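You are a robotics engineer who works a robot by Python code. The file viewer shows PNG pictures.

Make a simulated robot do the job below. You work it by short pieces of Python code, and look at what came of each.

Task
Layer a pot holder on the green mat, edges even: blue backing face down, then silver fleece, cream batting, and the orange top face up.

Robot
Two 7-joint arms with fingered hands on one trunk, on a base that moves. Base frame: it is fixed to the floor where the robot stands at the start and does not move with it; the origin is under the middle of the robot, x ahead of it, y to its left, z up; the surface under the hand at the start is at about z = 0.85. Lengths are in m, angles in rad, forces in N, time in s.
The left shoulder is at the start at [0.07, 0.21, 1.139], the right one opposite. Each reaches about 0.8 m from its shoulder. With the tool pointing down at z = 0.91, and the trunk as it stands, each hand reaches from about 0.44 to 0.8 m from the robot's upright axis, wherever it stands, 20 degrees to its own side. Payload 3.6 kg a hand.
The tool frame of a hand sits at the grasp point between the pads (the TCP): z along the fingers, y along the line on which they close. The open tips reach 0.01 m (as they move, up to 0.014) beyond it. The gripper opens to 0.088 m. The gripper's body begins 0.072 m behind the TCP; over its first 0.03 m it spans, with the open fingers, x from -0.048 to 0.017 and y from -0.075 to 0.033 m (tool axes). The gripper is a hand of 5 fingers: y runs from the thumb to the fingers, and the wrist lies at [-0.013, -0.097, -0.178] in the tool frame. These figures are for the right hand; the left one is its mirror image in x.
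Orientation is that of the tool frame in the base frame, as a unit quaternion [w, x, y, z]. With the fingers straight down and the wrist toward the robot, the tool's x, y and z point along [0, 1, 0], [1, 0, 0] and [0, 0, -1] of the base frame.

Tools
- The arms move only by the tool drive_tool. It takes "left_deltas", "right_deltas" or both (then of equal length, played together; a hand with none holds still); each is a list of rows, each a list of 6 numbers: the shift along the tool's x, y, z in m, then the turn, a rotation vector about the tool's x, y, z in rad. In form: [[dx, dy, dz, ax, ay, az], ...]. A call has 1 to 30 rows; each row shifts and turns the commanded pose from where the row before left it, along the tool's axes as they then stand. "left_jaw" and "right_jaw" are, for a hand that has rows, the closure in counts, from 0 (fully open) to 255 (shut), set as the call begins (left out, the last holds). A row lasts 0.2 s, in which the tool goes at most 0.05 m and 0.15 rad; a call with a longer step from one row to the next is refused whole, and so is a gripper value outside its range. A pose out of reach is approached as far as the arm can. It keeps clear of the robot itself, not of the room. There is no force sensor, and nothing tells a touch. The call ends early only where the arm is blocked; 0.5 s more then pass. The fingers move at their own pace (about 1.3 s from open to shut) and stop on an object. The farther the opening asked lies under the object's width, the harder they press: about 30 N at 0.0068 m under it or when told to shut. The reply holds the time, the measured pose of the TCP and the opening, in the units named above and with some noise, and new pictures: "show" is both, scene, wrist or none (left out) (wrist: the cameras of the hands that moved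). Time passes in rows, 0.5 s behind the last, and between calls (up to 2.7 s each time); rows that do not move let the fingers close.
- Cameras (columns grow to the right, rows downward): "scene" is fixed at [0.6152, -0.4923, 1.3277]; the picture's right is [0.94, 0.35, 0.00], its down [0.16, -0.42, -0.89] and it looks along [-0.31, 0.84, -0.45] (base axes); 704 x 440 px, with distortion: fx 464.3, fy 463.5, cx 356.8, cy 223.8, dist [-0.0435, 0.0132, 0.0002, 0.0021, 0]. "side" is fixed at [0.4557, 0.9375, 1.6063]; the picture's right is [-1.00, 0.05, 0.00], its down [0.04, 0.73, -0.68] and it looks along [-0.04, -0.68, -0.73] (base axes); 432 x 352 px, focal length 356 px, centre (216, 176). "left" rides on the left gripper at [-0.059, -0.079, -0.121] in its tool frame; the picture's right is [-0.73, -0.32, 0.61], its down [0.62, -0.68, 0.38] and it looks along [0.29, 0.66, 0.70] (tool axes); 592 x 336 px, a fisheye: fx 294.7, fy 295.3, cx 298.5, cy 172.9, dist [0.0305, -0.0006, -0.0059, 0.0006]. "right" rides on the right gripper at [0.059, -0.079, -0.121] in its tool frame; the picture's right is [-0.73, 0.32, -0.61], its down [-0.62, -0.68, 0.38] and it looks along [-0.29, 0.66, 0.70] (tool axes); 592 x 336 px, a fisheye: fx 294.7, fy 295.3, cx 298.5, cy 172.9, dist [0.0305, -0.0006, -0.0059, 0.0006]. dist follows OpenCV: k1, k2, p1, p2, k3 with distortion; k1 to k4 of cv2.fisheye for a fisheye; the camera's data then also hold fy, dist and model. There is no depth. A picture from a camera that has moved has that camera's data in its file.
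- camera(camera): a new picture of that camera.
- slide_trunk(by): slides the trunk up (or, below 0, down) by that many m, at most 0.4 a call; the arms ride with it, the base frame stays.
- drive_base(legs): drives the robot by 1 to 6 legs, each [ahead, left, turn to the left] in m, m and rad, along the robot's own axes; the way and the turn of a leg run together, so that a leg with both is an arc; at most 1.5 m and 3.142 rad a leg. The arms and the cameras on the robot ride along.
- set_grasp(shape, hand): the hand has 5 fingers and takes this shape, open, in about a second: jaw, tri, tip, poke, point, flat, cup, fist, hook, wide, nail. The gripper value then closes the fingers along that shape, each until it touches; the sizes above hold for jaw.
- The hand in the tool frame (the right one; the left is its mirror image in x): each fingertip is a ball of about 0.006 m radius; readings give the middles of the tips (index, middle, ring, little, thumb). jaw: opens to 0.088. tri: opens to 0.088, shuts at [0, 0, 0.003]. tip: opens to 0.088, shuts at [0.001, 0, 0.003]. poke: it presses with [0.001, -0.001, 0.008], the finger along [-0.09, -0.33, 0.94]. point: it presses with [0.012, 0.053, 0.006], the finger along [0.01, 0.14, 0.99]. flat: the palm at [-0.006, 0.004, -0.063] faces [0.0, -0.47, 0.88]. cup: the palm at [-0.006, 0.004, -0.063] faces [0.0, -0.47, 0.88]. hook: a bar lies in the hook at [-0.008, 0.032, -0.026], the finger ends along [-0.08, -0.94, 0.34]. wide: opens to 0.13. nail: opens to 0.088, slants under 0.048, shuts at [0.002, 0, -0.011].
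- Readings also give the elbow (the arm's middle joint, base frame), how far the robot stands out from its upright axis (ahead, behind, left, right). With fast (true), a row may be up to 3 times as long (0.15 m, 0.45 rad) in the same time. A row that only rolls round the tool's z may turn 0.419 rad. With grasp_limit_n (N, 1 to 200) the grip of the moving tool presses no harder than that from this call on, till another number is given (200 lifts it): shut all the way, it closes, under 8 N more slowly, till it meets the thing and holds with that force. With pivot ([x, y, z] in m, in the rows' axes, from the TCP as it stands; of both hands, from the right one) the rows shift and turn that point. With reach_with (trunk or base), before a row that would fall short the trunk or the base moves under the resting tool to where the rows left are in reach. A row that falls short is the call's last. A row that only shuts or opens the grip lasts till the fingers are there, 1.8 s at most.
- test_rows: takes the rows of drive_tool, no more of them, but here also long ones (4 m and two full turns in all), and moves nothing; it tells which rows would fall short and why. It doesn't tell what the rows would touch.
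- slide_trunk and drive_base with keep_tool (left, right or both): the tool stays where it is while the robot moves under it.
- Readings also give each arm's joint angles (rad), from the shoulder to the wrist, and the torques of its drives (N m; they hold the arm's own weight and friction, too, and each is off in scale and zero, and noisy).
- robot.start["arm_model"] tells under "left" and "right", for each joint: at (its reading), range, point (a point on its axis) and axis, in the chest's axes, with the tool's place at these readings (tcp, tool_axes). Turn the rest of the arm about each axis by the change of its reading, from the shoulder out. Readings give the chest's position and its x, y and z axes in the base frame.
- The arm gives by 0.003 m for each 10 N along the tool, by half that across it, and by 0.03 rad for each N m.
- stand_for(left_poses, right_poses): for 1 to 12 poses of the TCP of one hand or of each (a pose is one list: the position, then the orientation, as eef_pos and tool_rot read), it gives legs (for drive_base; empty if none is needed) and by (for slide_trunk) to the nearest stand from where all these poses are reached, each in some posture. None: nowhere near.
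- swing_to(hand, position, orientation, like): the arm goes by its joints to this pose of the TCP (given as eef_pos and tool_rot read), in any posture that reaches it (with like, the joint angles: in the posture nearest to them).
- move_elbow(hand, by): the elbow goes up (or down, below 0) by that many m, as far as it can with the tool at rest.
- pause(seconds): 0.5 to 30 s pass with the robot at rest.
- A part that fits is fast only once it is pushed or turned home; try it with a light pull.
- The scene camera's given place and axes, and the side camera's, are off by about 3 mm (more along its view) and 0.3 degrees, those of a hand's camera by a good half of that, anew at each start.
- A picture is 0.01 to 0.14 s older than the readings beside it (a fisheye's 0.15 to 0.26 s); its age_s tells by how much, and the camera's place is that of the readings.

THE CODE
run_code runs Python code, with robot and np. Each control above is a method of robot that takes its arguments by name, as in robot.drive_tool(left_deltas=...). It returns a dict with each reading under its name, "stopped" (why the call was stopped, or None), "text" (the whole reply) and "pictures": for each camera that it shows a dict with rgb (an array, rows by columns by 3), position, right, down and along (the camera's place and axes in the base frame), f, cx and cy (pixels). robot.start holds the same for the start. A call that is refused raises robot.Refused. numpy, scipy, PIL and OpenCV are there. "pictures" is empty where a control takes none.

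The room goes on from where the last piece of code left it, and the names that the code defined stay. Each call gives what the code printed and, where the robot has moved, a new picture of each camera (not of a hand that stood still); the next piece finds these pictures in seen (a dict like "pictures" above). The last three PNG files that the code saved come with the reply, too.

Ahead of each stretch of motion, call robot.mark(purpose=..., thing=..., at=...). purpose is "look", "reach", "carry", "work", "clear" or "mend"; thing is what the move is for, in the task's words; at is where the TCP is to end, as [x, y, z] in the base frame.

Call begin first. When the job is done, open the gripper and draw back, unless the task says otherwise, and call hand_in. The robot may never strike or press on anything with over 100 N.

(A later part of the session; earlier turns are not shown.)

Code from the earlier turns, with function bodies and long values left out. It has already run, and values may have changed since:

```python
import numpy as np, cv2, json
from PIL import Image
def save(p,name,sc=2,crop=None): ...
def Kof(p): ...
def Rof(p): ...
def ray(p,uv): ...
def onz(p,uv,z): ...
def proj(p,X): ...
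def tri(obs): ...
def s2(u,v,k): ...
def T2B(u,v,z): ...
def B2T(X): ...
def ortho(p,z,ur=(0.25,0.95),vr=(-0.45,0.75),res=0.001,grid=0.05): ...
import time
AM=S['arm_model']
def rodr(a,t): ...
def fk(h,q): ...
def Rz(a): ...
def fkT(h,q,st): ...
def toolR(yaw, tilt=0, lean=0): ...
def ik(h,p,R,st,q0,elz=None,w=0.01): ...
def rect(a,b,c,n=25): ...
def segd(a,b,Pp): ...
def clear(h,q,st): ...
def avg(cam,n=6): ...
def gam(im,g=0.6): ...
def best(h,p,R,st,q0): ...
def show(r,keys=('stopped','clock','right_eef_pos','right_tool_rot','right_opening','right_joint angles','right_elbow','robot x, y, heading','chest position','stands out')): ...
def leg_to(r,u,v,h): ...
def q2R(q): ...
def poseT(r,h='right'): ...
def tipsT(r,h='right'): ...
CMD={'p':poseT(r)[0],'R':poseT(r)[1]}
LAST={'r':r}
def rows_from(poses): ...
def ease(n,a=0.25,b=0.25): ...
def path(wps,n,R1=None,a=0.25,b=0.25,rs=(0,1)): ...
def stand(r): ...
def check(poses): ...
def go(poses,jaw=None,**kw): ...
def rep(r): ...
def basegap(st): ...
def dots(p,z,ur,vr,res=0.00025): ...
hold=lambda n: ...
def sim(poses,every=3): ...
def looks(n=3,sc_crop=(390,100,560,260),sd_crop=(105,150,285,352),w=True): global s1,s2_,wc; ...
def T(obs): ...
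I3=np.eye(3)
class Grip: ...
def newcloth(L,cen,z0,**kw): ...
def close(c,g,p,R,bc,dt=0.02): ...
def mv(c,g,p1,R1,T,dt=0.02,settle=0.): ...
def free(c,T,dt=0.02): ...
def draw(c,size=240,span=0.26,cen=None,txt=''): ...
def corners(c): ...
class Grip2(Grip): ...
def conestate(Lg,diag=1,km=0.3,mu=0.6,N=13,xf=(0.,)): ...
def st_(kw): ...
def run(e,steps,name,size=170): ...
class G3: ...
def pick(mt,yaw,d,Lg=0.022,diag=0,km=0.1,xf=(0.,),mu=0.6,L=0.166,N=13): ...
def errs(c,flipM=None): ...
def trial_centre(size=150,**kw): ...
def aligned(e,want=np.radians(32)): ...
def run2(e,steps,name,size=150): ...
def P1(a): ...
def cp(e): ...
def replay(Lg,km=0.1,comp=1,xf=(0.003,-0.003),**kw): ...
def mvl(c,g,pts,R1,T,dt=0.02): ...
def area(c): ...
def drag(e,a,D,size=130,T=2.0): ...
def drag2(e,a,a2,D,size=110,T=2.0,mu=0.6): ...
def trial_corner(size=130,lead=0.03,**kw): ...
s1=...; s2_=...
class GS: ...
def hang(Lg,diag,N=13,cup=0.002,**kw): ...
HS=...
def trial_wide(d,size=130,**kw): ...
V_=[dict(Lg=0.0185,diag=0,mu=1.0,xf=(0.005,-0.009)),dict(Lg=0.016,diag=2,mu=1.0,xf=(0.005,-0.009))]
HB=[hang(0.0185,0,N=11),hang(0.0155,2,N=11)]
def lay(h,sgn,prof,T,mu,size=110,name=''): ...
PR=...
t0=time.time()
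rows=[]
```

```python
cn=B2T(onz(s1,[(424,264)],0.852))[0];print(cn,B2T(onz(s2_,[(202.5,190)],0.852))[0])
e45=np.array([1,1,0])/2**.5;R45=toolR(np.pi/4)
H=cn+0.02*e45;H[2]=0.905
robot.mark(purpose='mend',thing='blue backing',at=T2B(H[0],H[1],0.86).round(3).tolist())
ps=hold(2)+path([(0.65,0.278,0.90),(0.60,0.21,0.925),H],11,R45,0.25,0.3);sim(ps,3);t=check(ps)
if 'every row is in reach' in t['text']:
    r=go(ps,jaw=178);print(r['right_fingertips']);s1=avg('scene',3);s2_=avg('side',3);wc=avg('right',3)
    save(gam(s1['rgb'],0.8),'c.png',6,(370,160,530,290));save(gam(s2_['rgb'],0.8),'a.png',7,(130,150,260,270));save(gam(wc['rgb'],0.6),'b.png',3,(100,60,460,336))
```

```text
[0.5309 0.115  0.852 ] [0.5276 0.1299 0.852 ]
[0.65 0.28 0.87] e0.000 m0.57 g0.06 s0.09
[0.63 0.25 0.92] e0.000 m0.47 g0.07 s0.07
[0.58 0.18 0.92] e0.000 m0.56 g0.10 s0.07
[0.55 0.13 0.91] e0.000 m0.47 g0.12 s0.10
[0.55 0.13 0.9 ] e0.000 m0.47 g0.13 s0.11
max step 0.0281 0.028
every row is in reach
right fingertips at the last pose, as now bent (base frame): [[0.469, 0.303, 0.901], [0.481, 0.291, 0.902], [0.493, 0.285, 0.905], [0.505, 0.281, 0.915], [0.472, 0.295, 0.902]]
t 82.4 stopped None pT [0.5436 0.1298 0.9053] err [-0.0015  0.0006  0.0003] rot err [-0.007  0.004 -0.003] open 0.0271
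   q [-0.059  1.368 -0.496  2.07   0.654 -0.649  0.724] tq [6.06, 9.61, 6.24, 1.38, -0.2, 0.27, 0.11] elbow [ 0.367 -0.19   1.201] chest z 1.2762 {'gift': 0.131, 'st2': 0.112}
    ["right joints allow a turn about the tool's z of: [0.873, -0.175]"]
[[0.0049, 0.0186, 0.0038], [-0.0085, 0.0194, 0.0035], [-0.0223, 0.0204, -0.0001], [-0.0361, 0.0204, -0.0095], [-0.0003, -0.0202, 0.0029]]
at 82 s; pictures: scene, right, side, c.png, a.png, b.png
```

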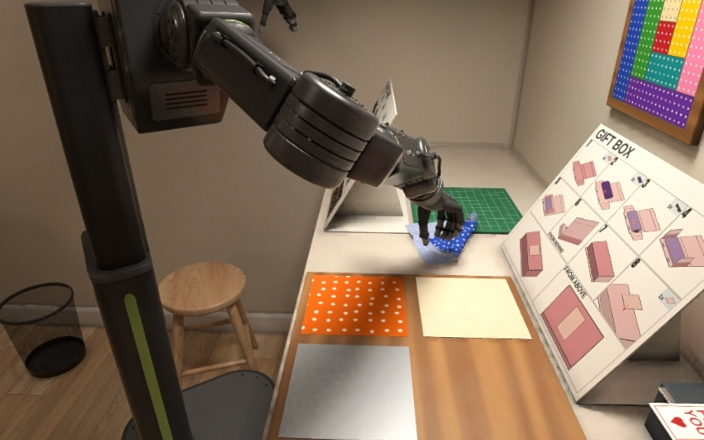

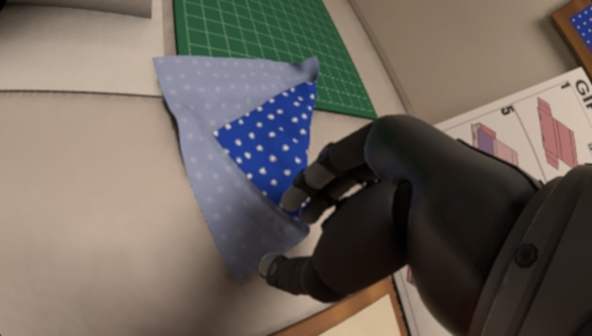

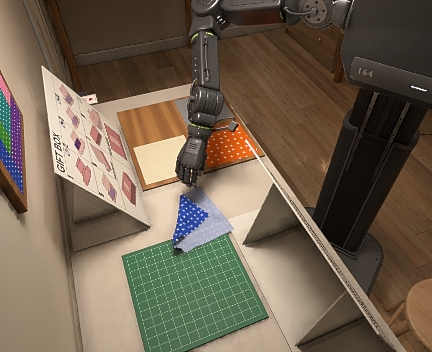

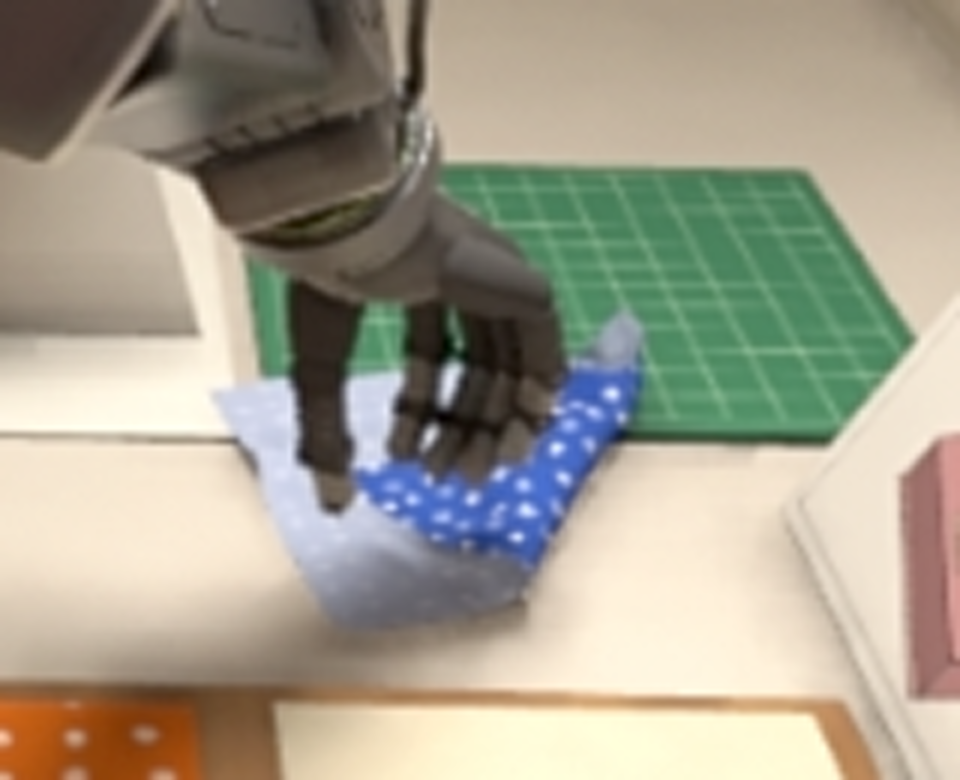

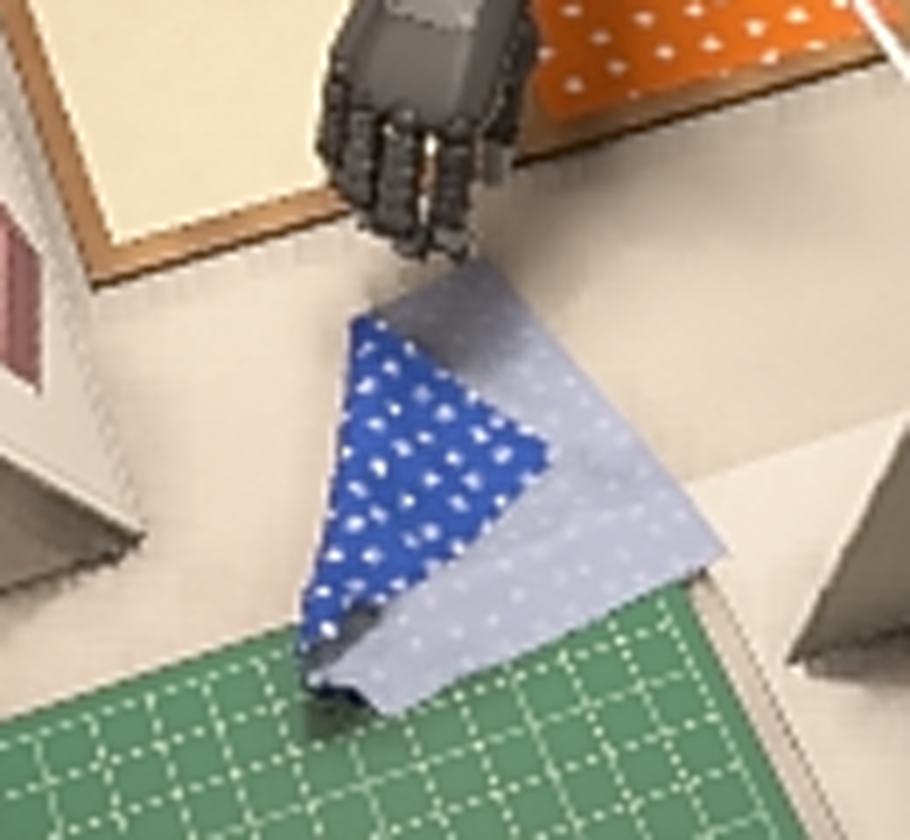

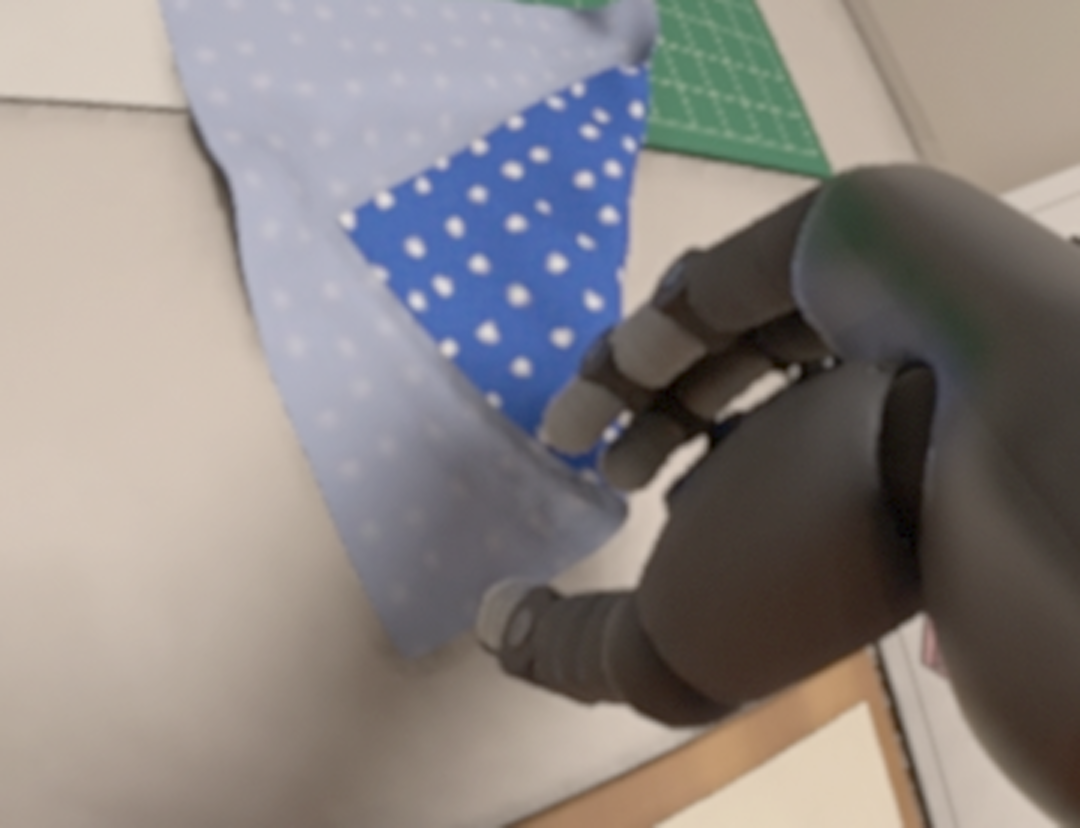

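```python
wc=avg('right',6)
print(T([(wc,(100+405/3,60+660/3)),(s2_,(130+478/7,150+258/7)),(s1,(370+338/6,160+630/6))]))
print('curl',T([(wc,(317,57.5)),(s1,(474.5,211.5))]))
o1=ortho(s2_,0.852,(0.46,0.72),(0.06,0.32),0.0005,0.02);o2=ortho(wc,0.852,(0.46,0.72),(0.06,0.32),0.0005,0.02)
Image.fromarray(gam(np.hstack([o1,o2]),0.7)).save('a.png');save(gam(wc['rgb'],0.7),'b.png',6,(145,45,335,170))
```

```text
(array([0.534, 0.111, 0.85 ]), [0.0024, 0.0017, 0.0021])
curl (array([0.66 , 0.295, 0.882]), [0.001, 0.001])
at 82 s; pictures: a.png, b.png
```

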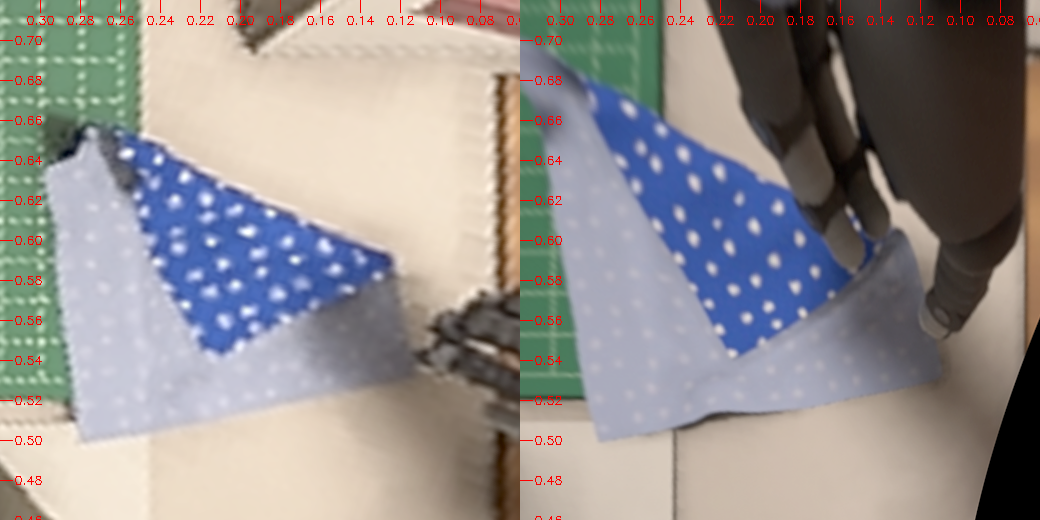

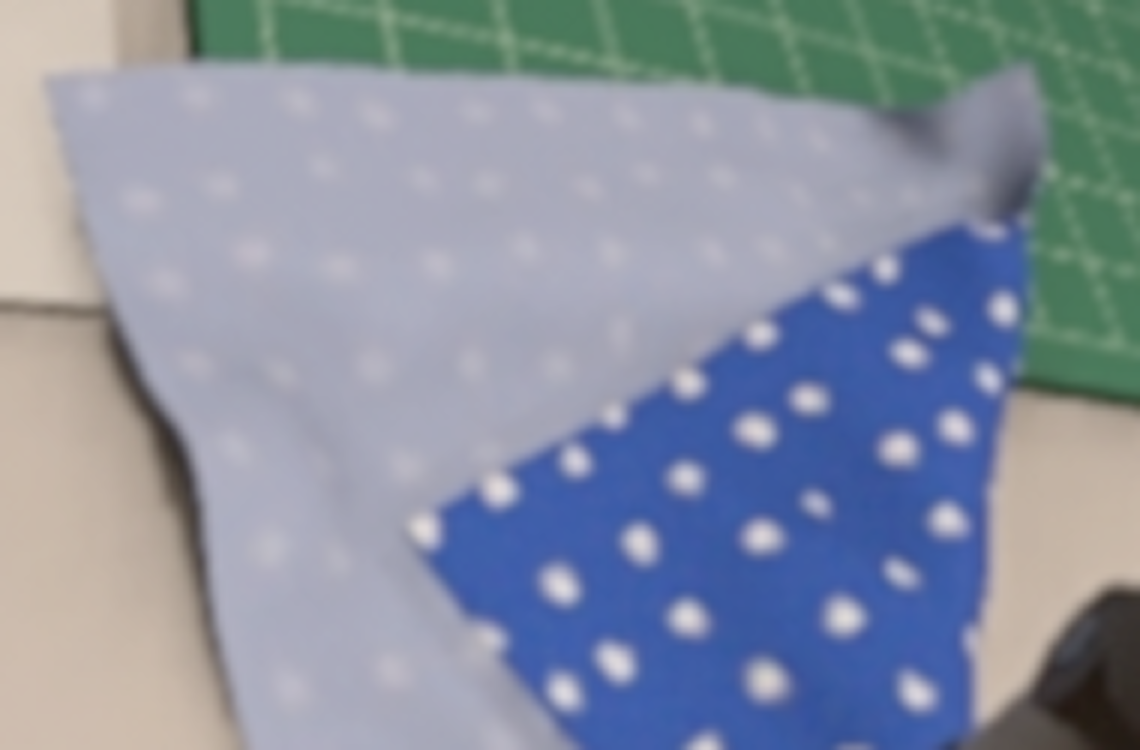

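```python
C=np.array([0.645,0.367,0])
def arcpts(C,half,Lh,z0,lead=0.04,inset=0.022):
    t=C+e45*half*2**.5;end=C-e45*(half*2**.5-inset);s=t+e45*lead;D=np.linalg.norm(s-end)
    return [s-e45*D*a+[0,0,z0+0.012+(Lh-0.012)*b] for a,b in((0,1),(.2,.92),(.45,.77),(.66,.6),(.83,.38),(.94,.18),(1,0))]
AP=arcpts(C,0.0885,0.215,0.854)
qc=np.array(r['right_joint angles'])
for st in[(0.007,0.175,0.594,1.276),(0.01,0.185,0.78,1.276),(0.01,0.185,0.85,1.276)]:
    print(st,basegap(st));q=qc;o=[]
    for i,p in enumerate(AP):
        q,e,mg,pts=best('right',p,toolR(np.radians(52+8*min(1,i/3))),st,q);o.append('%s e%.3f m%.2f c%.3f'%(p.round(2),e,mg,clear('right',q,st)['st2']))
    print('  ',' | '.join(o));o=[]
    for nm,p in dict(silv=(0.335,-0.28,0.868),silv2=(0.43,-0.18,0.98),silv3=(0.53,-0.08,1.09),oran=(0.335,-0.09,0.868),oran2=(0.43,0.0,0.98),oran3=(0.53,0.1,1.09),cream=(0.525,-0.09,0.87),cream3=(0.68,0.12,1.09)).items():
        q,e,mg,pts=best('right',np.array(p),toolR(np.radians(58)),st,qc);rg=np.array(AM['right']['range']);j=np.argmin(np.minimum(q-rg[:,0],rg[:,1]-q))+1
        o.append('%s e%.3f m%.2f(%d)'%(nm,e,mg,j))
    print('  ',' | '.join(o))
```

```text
(0.007, 0.175, 0.594, 1.276) (array([0.04 , 0.099, 0.079]), np.float64(0.297))
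   [0.76 0.48 1.07] e0.025 m0.16 c0.059 | [0.72 0.45 1.05] e0.003 m0.00 c0.063 | [0.68 0.4  1.02] e0.034 m0.00 c0.051 | [0.64 0.36 0.99] e0.057 m0.00 c0.034 | [0.6  0.33 0.94] e0.074 m0.00 c0.014 | [0.58 0.31 0.9 ] e0.081 m0.00 c0.009 | [0.57 0.29 0.87] e0.081 m0.00 c0.014
   silv e0.000 m0.31(6) | silv2 e0.000 m0.37(2) | silv3 e0.000 m0.40(2) | oran e0.000 m0.36(4) | oran2 e0.000 m0.11(4) | oran3 e0.000 m0.26(4) | cream e0.000 m0.78(2) | cream3 e0.000 m0.35(6)
(0.01, 0.185, 0.78, 1.276) (array([0.033, 0.098, 0.049]), np.float64(0.305))
   [0.76 0.48 1.07] e0.000 m0.36 c0.052 | [0.72 0.45 1.05] e0.000 m0.38 c0.077 | [0.68 0.4  1.02] e0.000 m0.43 c0.084 | [0.64 0.36 0.99] e0.000 m0.53 c0.044 | [0.6  0.33 0.94] e0.000 m0.66 c0.032 | [0.58 0.31 0.9 ] e0.000 m0.70 c0.029 | [0.57 0.29 0.87] e0.000 m0.72 c0.041
   silv e0.000 m0.02(2) | silv2 e0.000 m0.39(2) | silv3 e0.000 m0.11(2) | oran e0.000 m0.32(7) | oran2 e0.000 m0.13(4) | oran3 e0.000 m0.19(4) | cream e0.000 m0.72(2) | cream3 e0.000 m0.69(6)
(0.01, 0.185, 0.85, 1.276) (array([0.042, 0.097, 0.038]), np.float64(0.304))
   [0.76 0.48 1.07] e0.000 m0.37 c0.052 | [0.72 0.45 1.05] e0.000 m0.39 c0.085 | [0.68 0.4  1.02] e0.000 m0.47 c0.084 | [0.64 0.36 0.99] e0.000 m0.59 c0.044 | [0.6  0.33 0.94] e0.000 m0.68 c0.032 | [0.58 0.31 0.9 ] e0.000 m0.65 c0.029 | [0.57 0.29 0.87] e0.000 m0.68 c0.041
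   silv e0.002 m0.00(2) | silv2 e0.000 m0.37(3) | silv3 e0.000 m0.01(2) | oran e0.000 m0.30(6) | oran2 e0.000 m0.05(7) | oran3 e0.000 m0.18(4) | cream e0.000 m0.60(6) | cream3 e0.000 m0.66(2)
at 82 s; pictures: none, as the robot has not moved
```

```python
def ev(deg): return np.array([np.cos(np.radians(deg)),np.sin(np.radians(deg)),0])
R57=toolR(np.radians(57),0.015);G=np.array([0.5315,0.109,0.8583])+0.025*ev(57)+[0.001,0,0]
robot.mark(purpose='mend',thing='blue backing',at=T2B(*G).round(3).tolist())
r=go(path([G+[0,0,0.012],G],6,R57,0.2,0.5,rs=(0,0.7)));print(tipsT(r).round(4))
wc=avg('right',2);save(gam(wc['rgb'],0.55),'a.png',5,(175,130,375,320))
```

```text
t 84.0 stopped None pT [0.5448 0.1297 0.8599] err [-0.0013 -0.0003  0.0016] rot err [-0.001  0.    -0.001] open 0.0273
   q [ 0.035  1.295 -0.648  1.895  0.874 -0.469  0.286] tq [6.11, 8.65, 4.51, 0.62, 0.01, 0.09, 0.02] elbow [ 0.369 -0.183  1.179] chest z 1.2759 {'gift': 0.113, 'st2': 0.138}
    ["right joints allow a turn about the tool's z of: [1.047, 0.0]"]
[[0.5509 0.148  0.8564]
 [0.5625 0.1414 0.8567]
 [0.5746 0.1347 0.8603]
 [0.5861 0.127  0.8697]
 [0.5341 0.1126 0.8567]]
at 84 s; pictures: scene, right, side, a.png
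```

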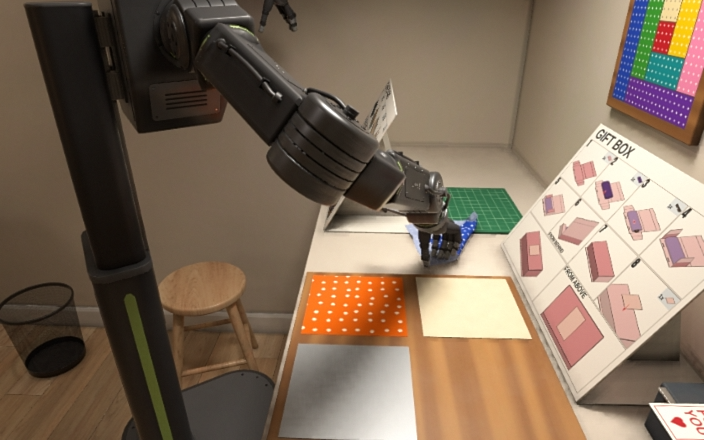

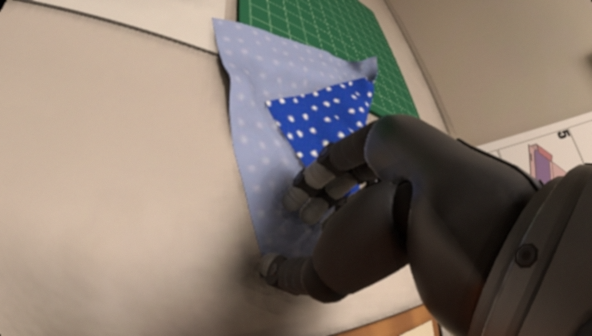

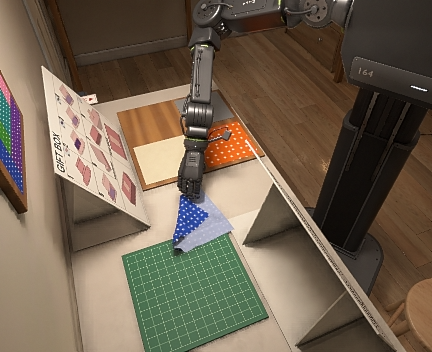

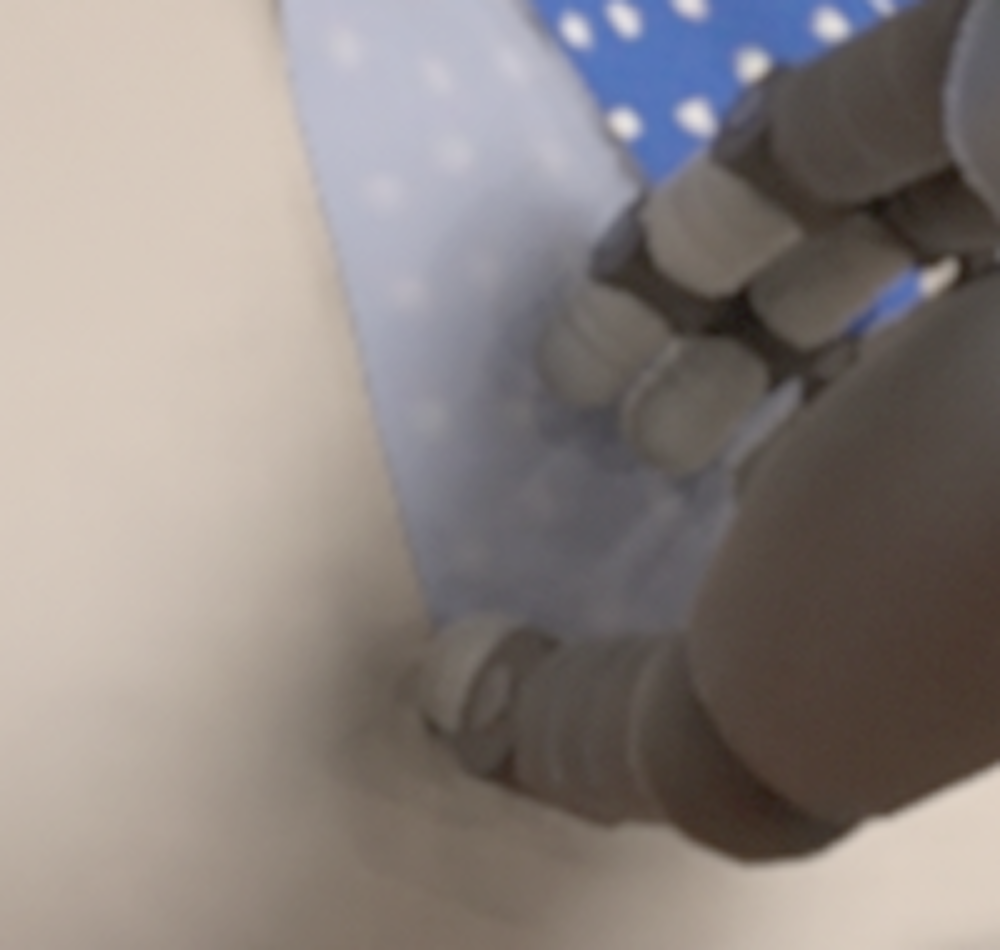

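```python
r=go(hold(1),jaw=255,grasp_limit_n=10);print(r['right_fingertips'])
wc=robot.camera(camera='right')['pictures']['right'];save(gam(wc['rgb'],0.55),'a.png',5,(175,130,375,320))
robot.mark(purpose='carry',thing='blue backing',at=T2B(0.575,0.295,0.867).round(3).tolist())
g0=CMD['p'].copy()
r=go(path([g0+0.01*ev(57)+[0,0,0.02],g0+0.05*ev(57)+[0,0,0.06]],5,R57,0.4,0.2));print(r['right_fingertips'])
wc=robot.camera(camera='right')['pictures']['right'];save(gam(wc['rgb'],0.55),'b.png',4,(125,100,375,336))
s1=avg('scene',1);save(gam(s1['rgb'],0.8),'c.png',7,(380,170,510,280))
```

```text
t 84.9 stopped None pT [0.5452 0.1299 0.86  ] err [-0.0009 -0.      0.0017] rot err [-0.001  0.    -0.001] open 0.0106
   q [ 0.035  1.295 -0.648  1.895  0.873 -0.468  0.286] tq [4.85, 9.26, 4.46, 0.89, -0.01, 0.11, 0.09] elbow [ 0.369 -0.183  1.179] chest z 1.2759 {'gift': 0.113, 'st2': 0.138}
    ["right joints allow a turn about the tool's z of: [1.047, 0.0]"]
[[0.0048, 0.0071, 0.0032], [-0.0088, 0.0092, 0.0033], [-0.0231, 0.0088, 0.0006], [-0.0354, 0.0109, -0.0093], [0.0002, -0.0135, 0.0023]]
t 87.4 stopped None pT [0.5708 0.1729 0.9203] err [-0.0026  0.001   0.002 ] rot err [ 0.001  0.002 -0.001] open 0.0
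   q [ 0.241  1.237 -0.618  1.93   0.991 -0.712  0.225] tq [8.91, 8.22, 6.77, 1.02, -0.08, 0.31, 0.06] elbow [ 0.386 -0.167  1.167] chest z 1.2758 {'gift': 0.113, 'st2': 0.095}
    ["right joints allow a turn about the tool's z of: [0.873, -2.618]"]
[[0.0066, 0.0035, 0.0034], [-0.0101, -0.0005, 0.0038], [-0.0235, -0.0023, 0.0012], [-0.0358, -0.0003, -0.0103], [0.0007, -0.0065, 0.0031]]
at 87 s; pictures: scene, right, side, a.png, b.png, c.png
```

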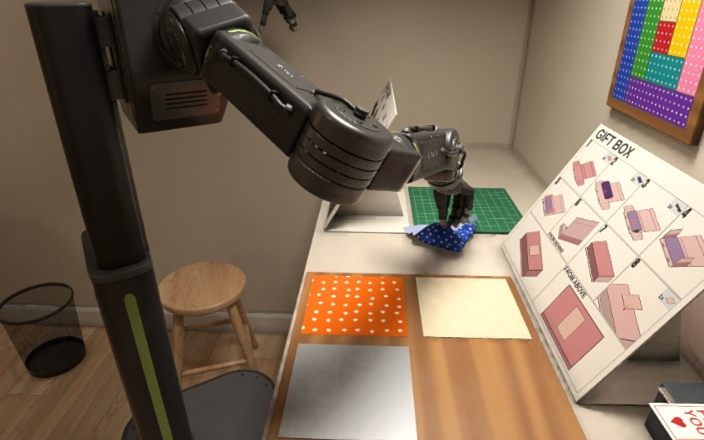

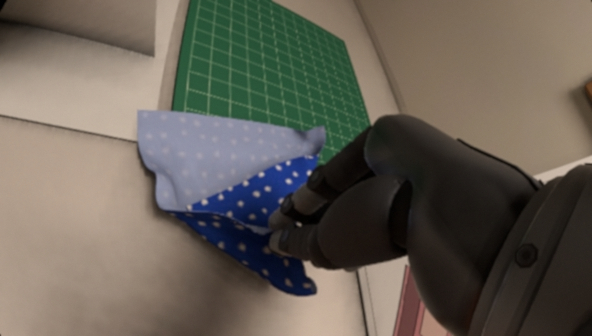

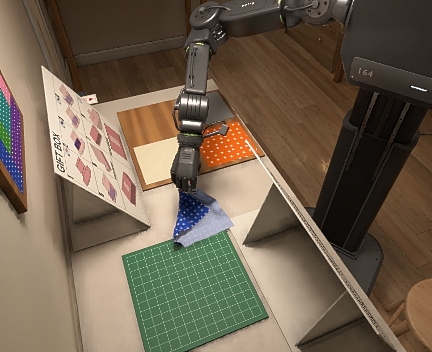

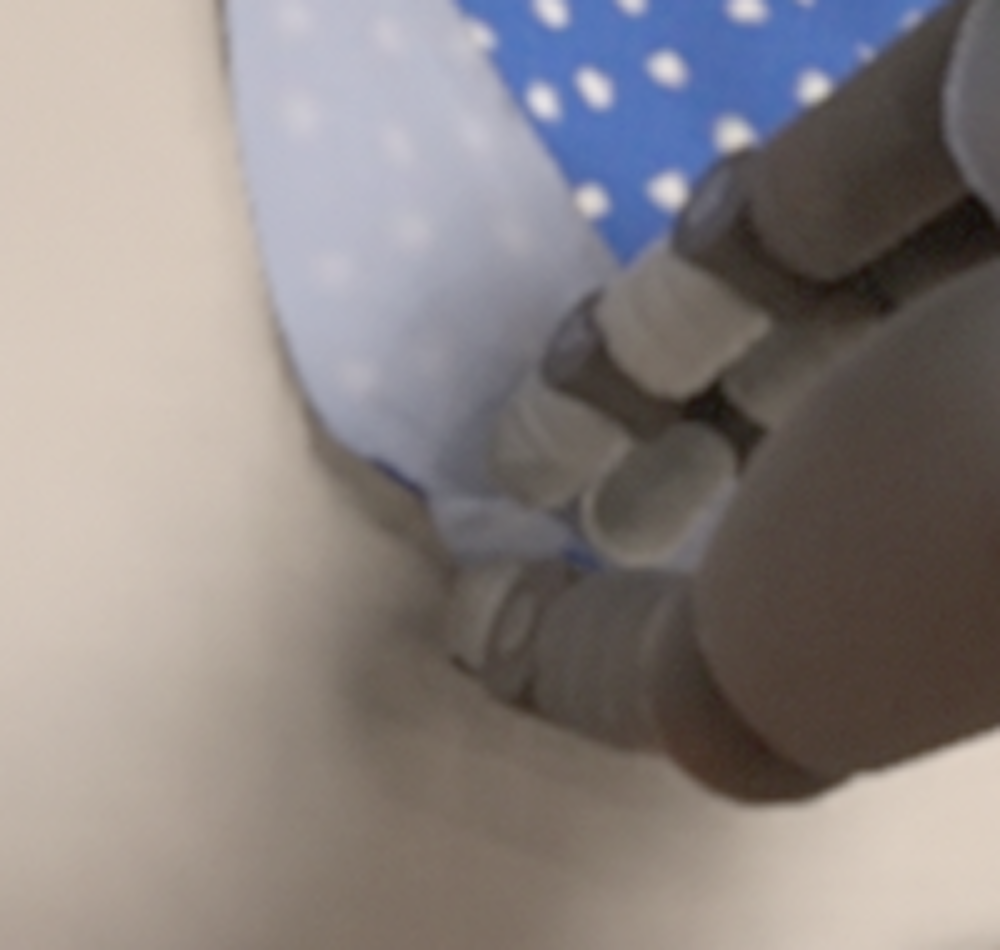

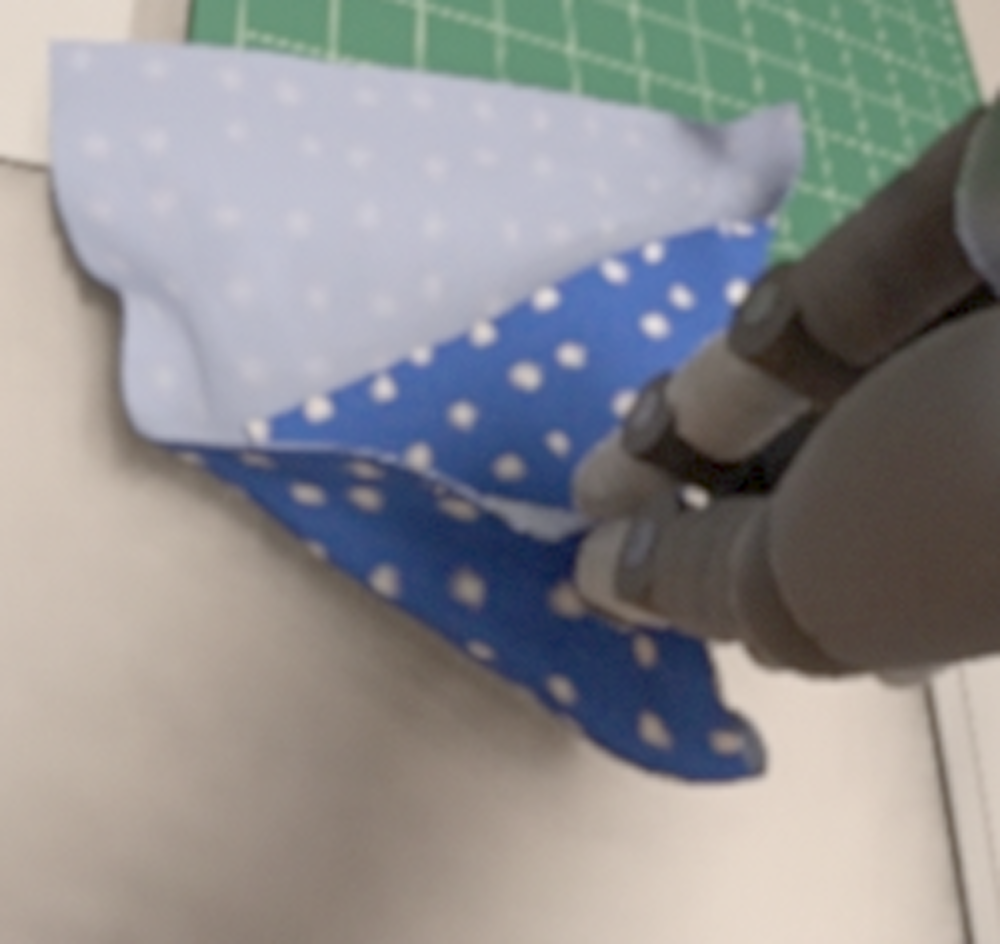

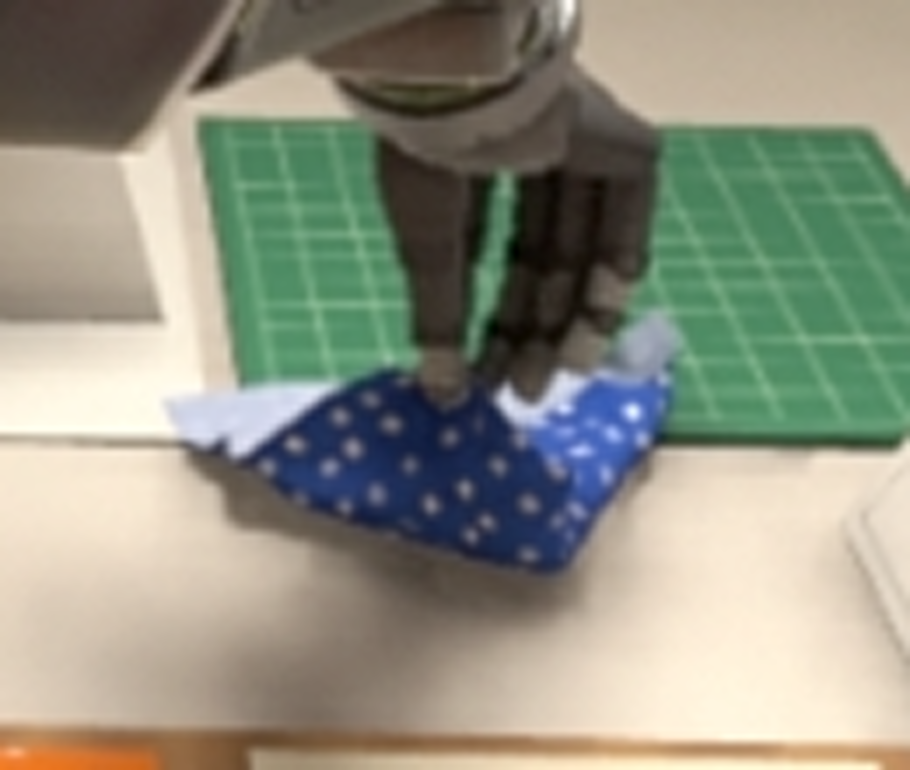

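```python
R52=toolR(np.radians(52))
ps=path([g0+0.16*ev(57)+[0,0,0.14],g0+0.25*ev(56)+[0,0,0.215],g0+0.30*ev(55)+[0,0,0.245]],11,R52,0.2,0.4);sim(ps,3);t=check(ps)
if 'every row is in reach' in t['text']:
    r=go(ps)
    lg=leg_to(r,0.01,0.183,0.77);print(lg)
    r=robot.drive_base(legs=[lg],keep_tool='right');LAST['r']=r;rep(r);print(np.round(stand(r),3),basegap(stand(r)));CMD['p'],CMD['R']=poseT(r)
    s1=avg('scene',1);s2_=avg('side',1);wc=avg('right',1)
    save(gam(s1['rgb'],0.7),'c.png',7,(430,90,560,230));save(gam(s2_['rgb'],0.7),'a.png',7,(100,170,230,320));save(gam(wc['rgb'],0.55),'b.png',4,(100,130,380,336))
```

```text
[0.61 0.23 0.96] e0.000 m0.45 g0.10 s0.05
[0.66 0.3  1.04] e0.000 m0.38 g0.12 s0.07
[0.71 0.36 1.09] e0.000 m0.39 g0.16 s0.14
[0.72 0.38 1.1 ] e0.000 m0.40 g0.17 s0.14
max step 0.0405 0.011
every row is in reach
right fingertips at the last pose, as now bent (base frame): [[0.553, 0.591, 1.1], [0.567, 0.583, 1.1], [0.578, 0.576, 1.103], [0.591, 0.574, 1.114], [0.555, 0.58, 1.101]]
t 90.0 stopped None pT [0.7156 0.3765 1.1045] err [-0.0026  0.0008  0.0012] rot err [-0.002  0.    -0.005] open 0.0
   q [ 1.243  0.548 -0.859  1.098  1.023 -1.239  0.051] tq [19.99, 0.87, 5.35, 1.46, -0.08, 0.4, 0.1] elbow [0.483 0.075 1.205] chest z 1.2765 {'gift': 0.166, 'st2': 0.108}
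    ["right joints allow a turn about the tool's z of: [1.571, -0.698]"]
[0.007611647505375253, 0.003971279810107096, 0.17637657012293972]
t 92.8 stopped None pT [0.7155 0.3766 1.1044] err [-0.0027  0.0009  0.0011] rot err [-0.002  0.    -0.001] open 0.0
   q [ 1.103  0.89  -0.784  1.365  1.084 -1.253  0.161] tq [16.09, 3.69, 6.58, 1.48, -0.04, 0.28, 0.11] elbow [0.506 0.06  1.199] chest z 1.276 {'gift': 0.173, 'st2': 0.118}
[0.008 0.184 0.778 1.276] (array([0.035, 0.097, 0.049]), np.float64(0.303))
at 94 s; pictures: scene, right, left, side, c.png, a.png, b.png
```

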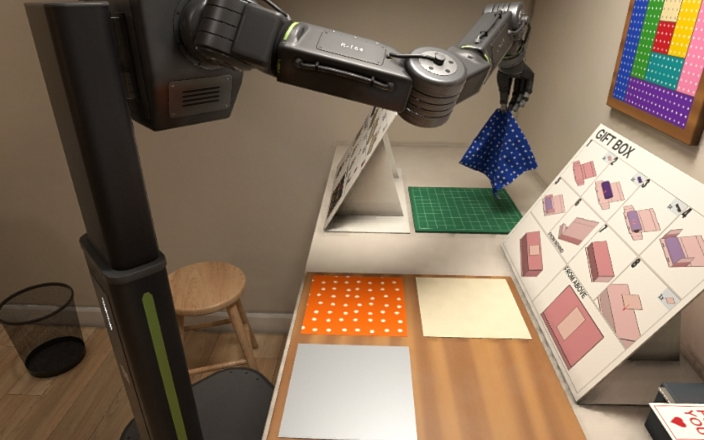

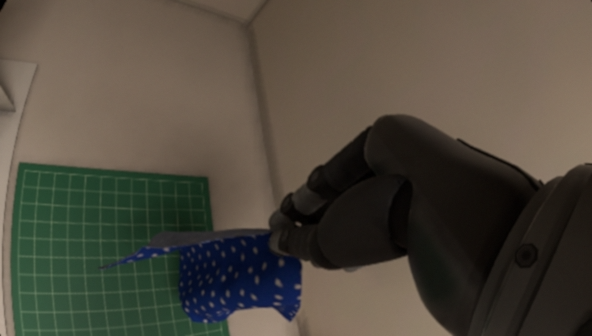

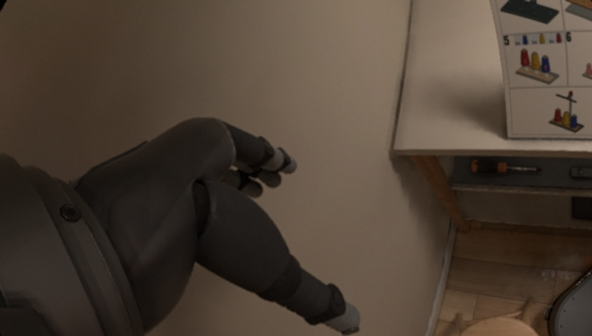

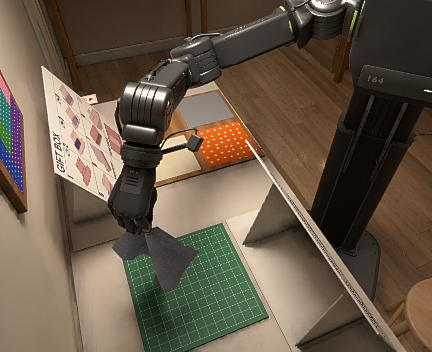

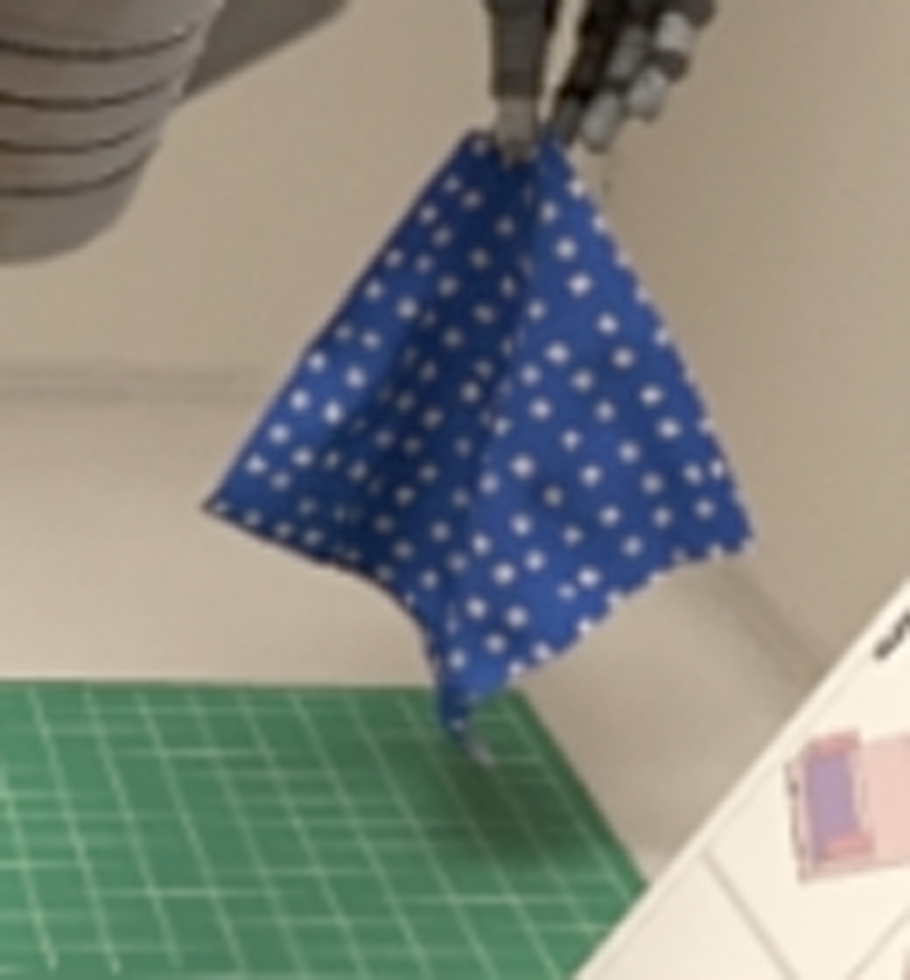

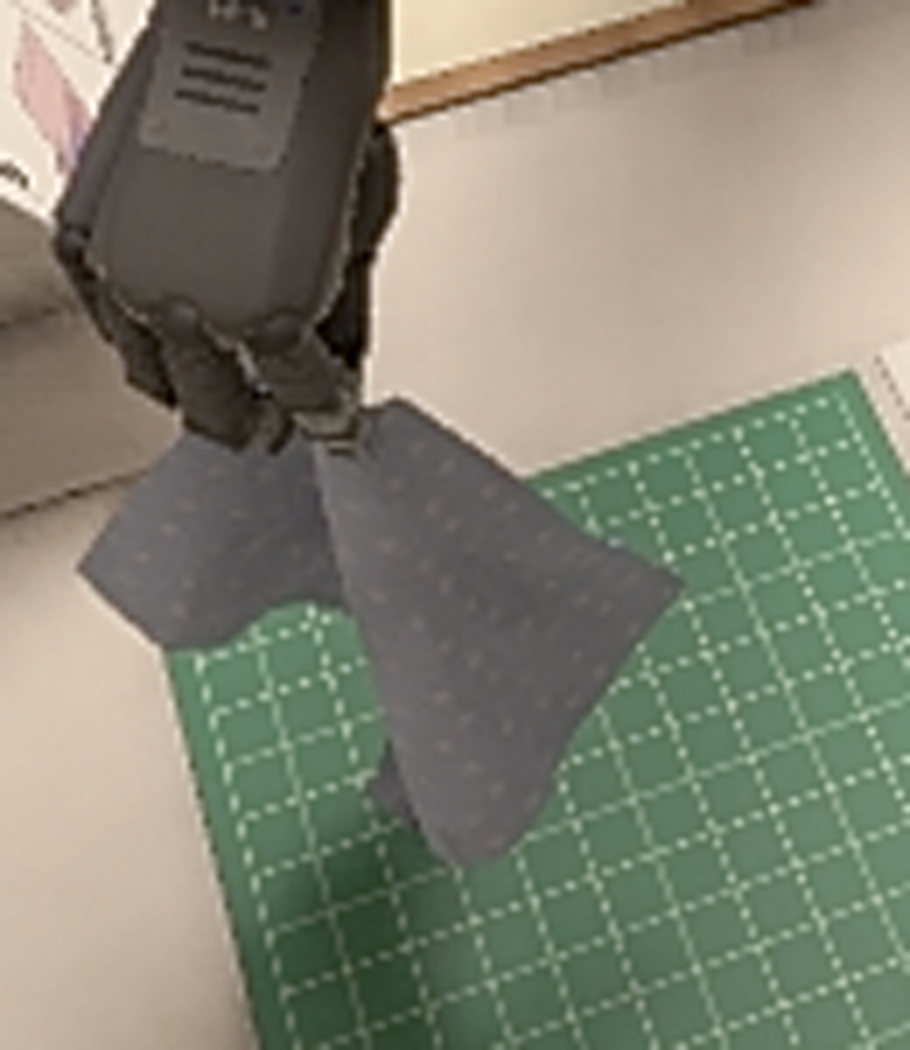

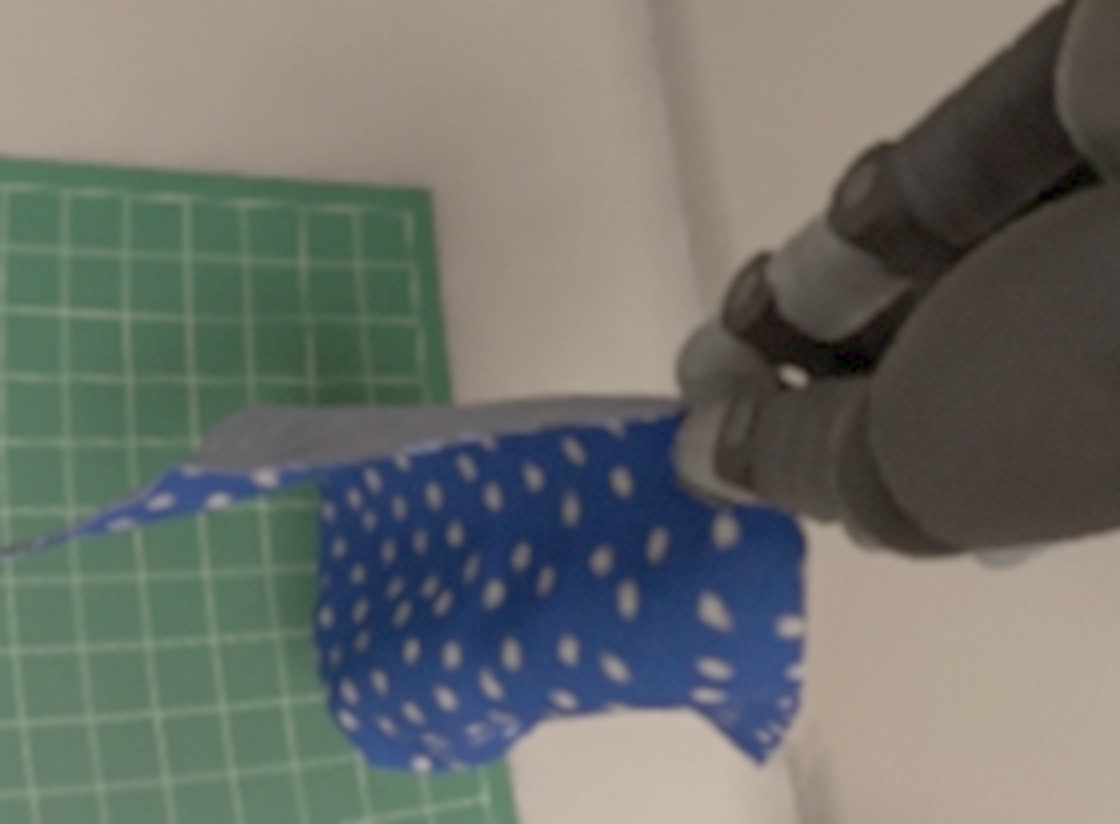

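```python
s1=avg('scene',2);s2_=avg('side',2);wc=avg('right',2)
save(gam(s1['rgb'],0.7),'c.png',9,(450,100,545,210));save(gam(s2_['rgb'],0.6),'a.png',10,(105,215,205,305))
p=poseT(r)[0]
for nm,o in dict(left=[(s1,(459,162)),(s2_,(197.5,252.5))],right=[(s1,(537,167.3)),(s2_,(111,251))],tip=[(s1,(499.5,199)),(s2_,(152.5,283.5))]).items():
    X,e=T(o);print(nm,X,(X-p).round(3),e)
print('ridgeL',[B2T(onz(s2_,(167,293),z))[0].round(3) for z in(0.92,0.94)],'ridgeR',T([(s1,(497.5,190.5)),(wc,(195,320))]))
```

```text
left [0.629 0.379 0.972] [-0.087  0.002 -0.132] [0.0016, 0.0016]
right [0.79  0.317 0.983] [ 0.074 -0.06  -0.121] [0.0015, 0.0015]
tip [0.731 0.364 0.885] [ 0.015 -0.013 -0.219] [0.0021, 0.0021]
ridgeL [array([0.707, 0.414, 0.92 ]), array([0.708, 0.424, 0.94 ])] ridgeR (array([0.715, 0.324, 0.924]), [0.0016, 0.0016])
at 94 s; pictures: c.png, a.png
```

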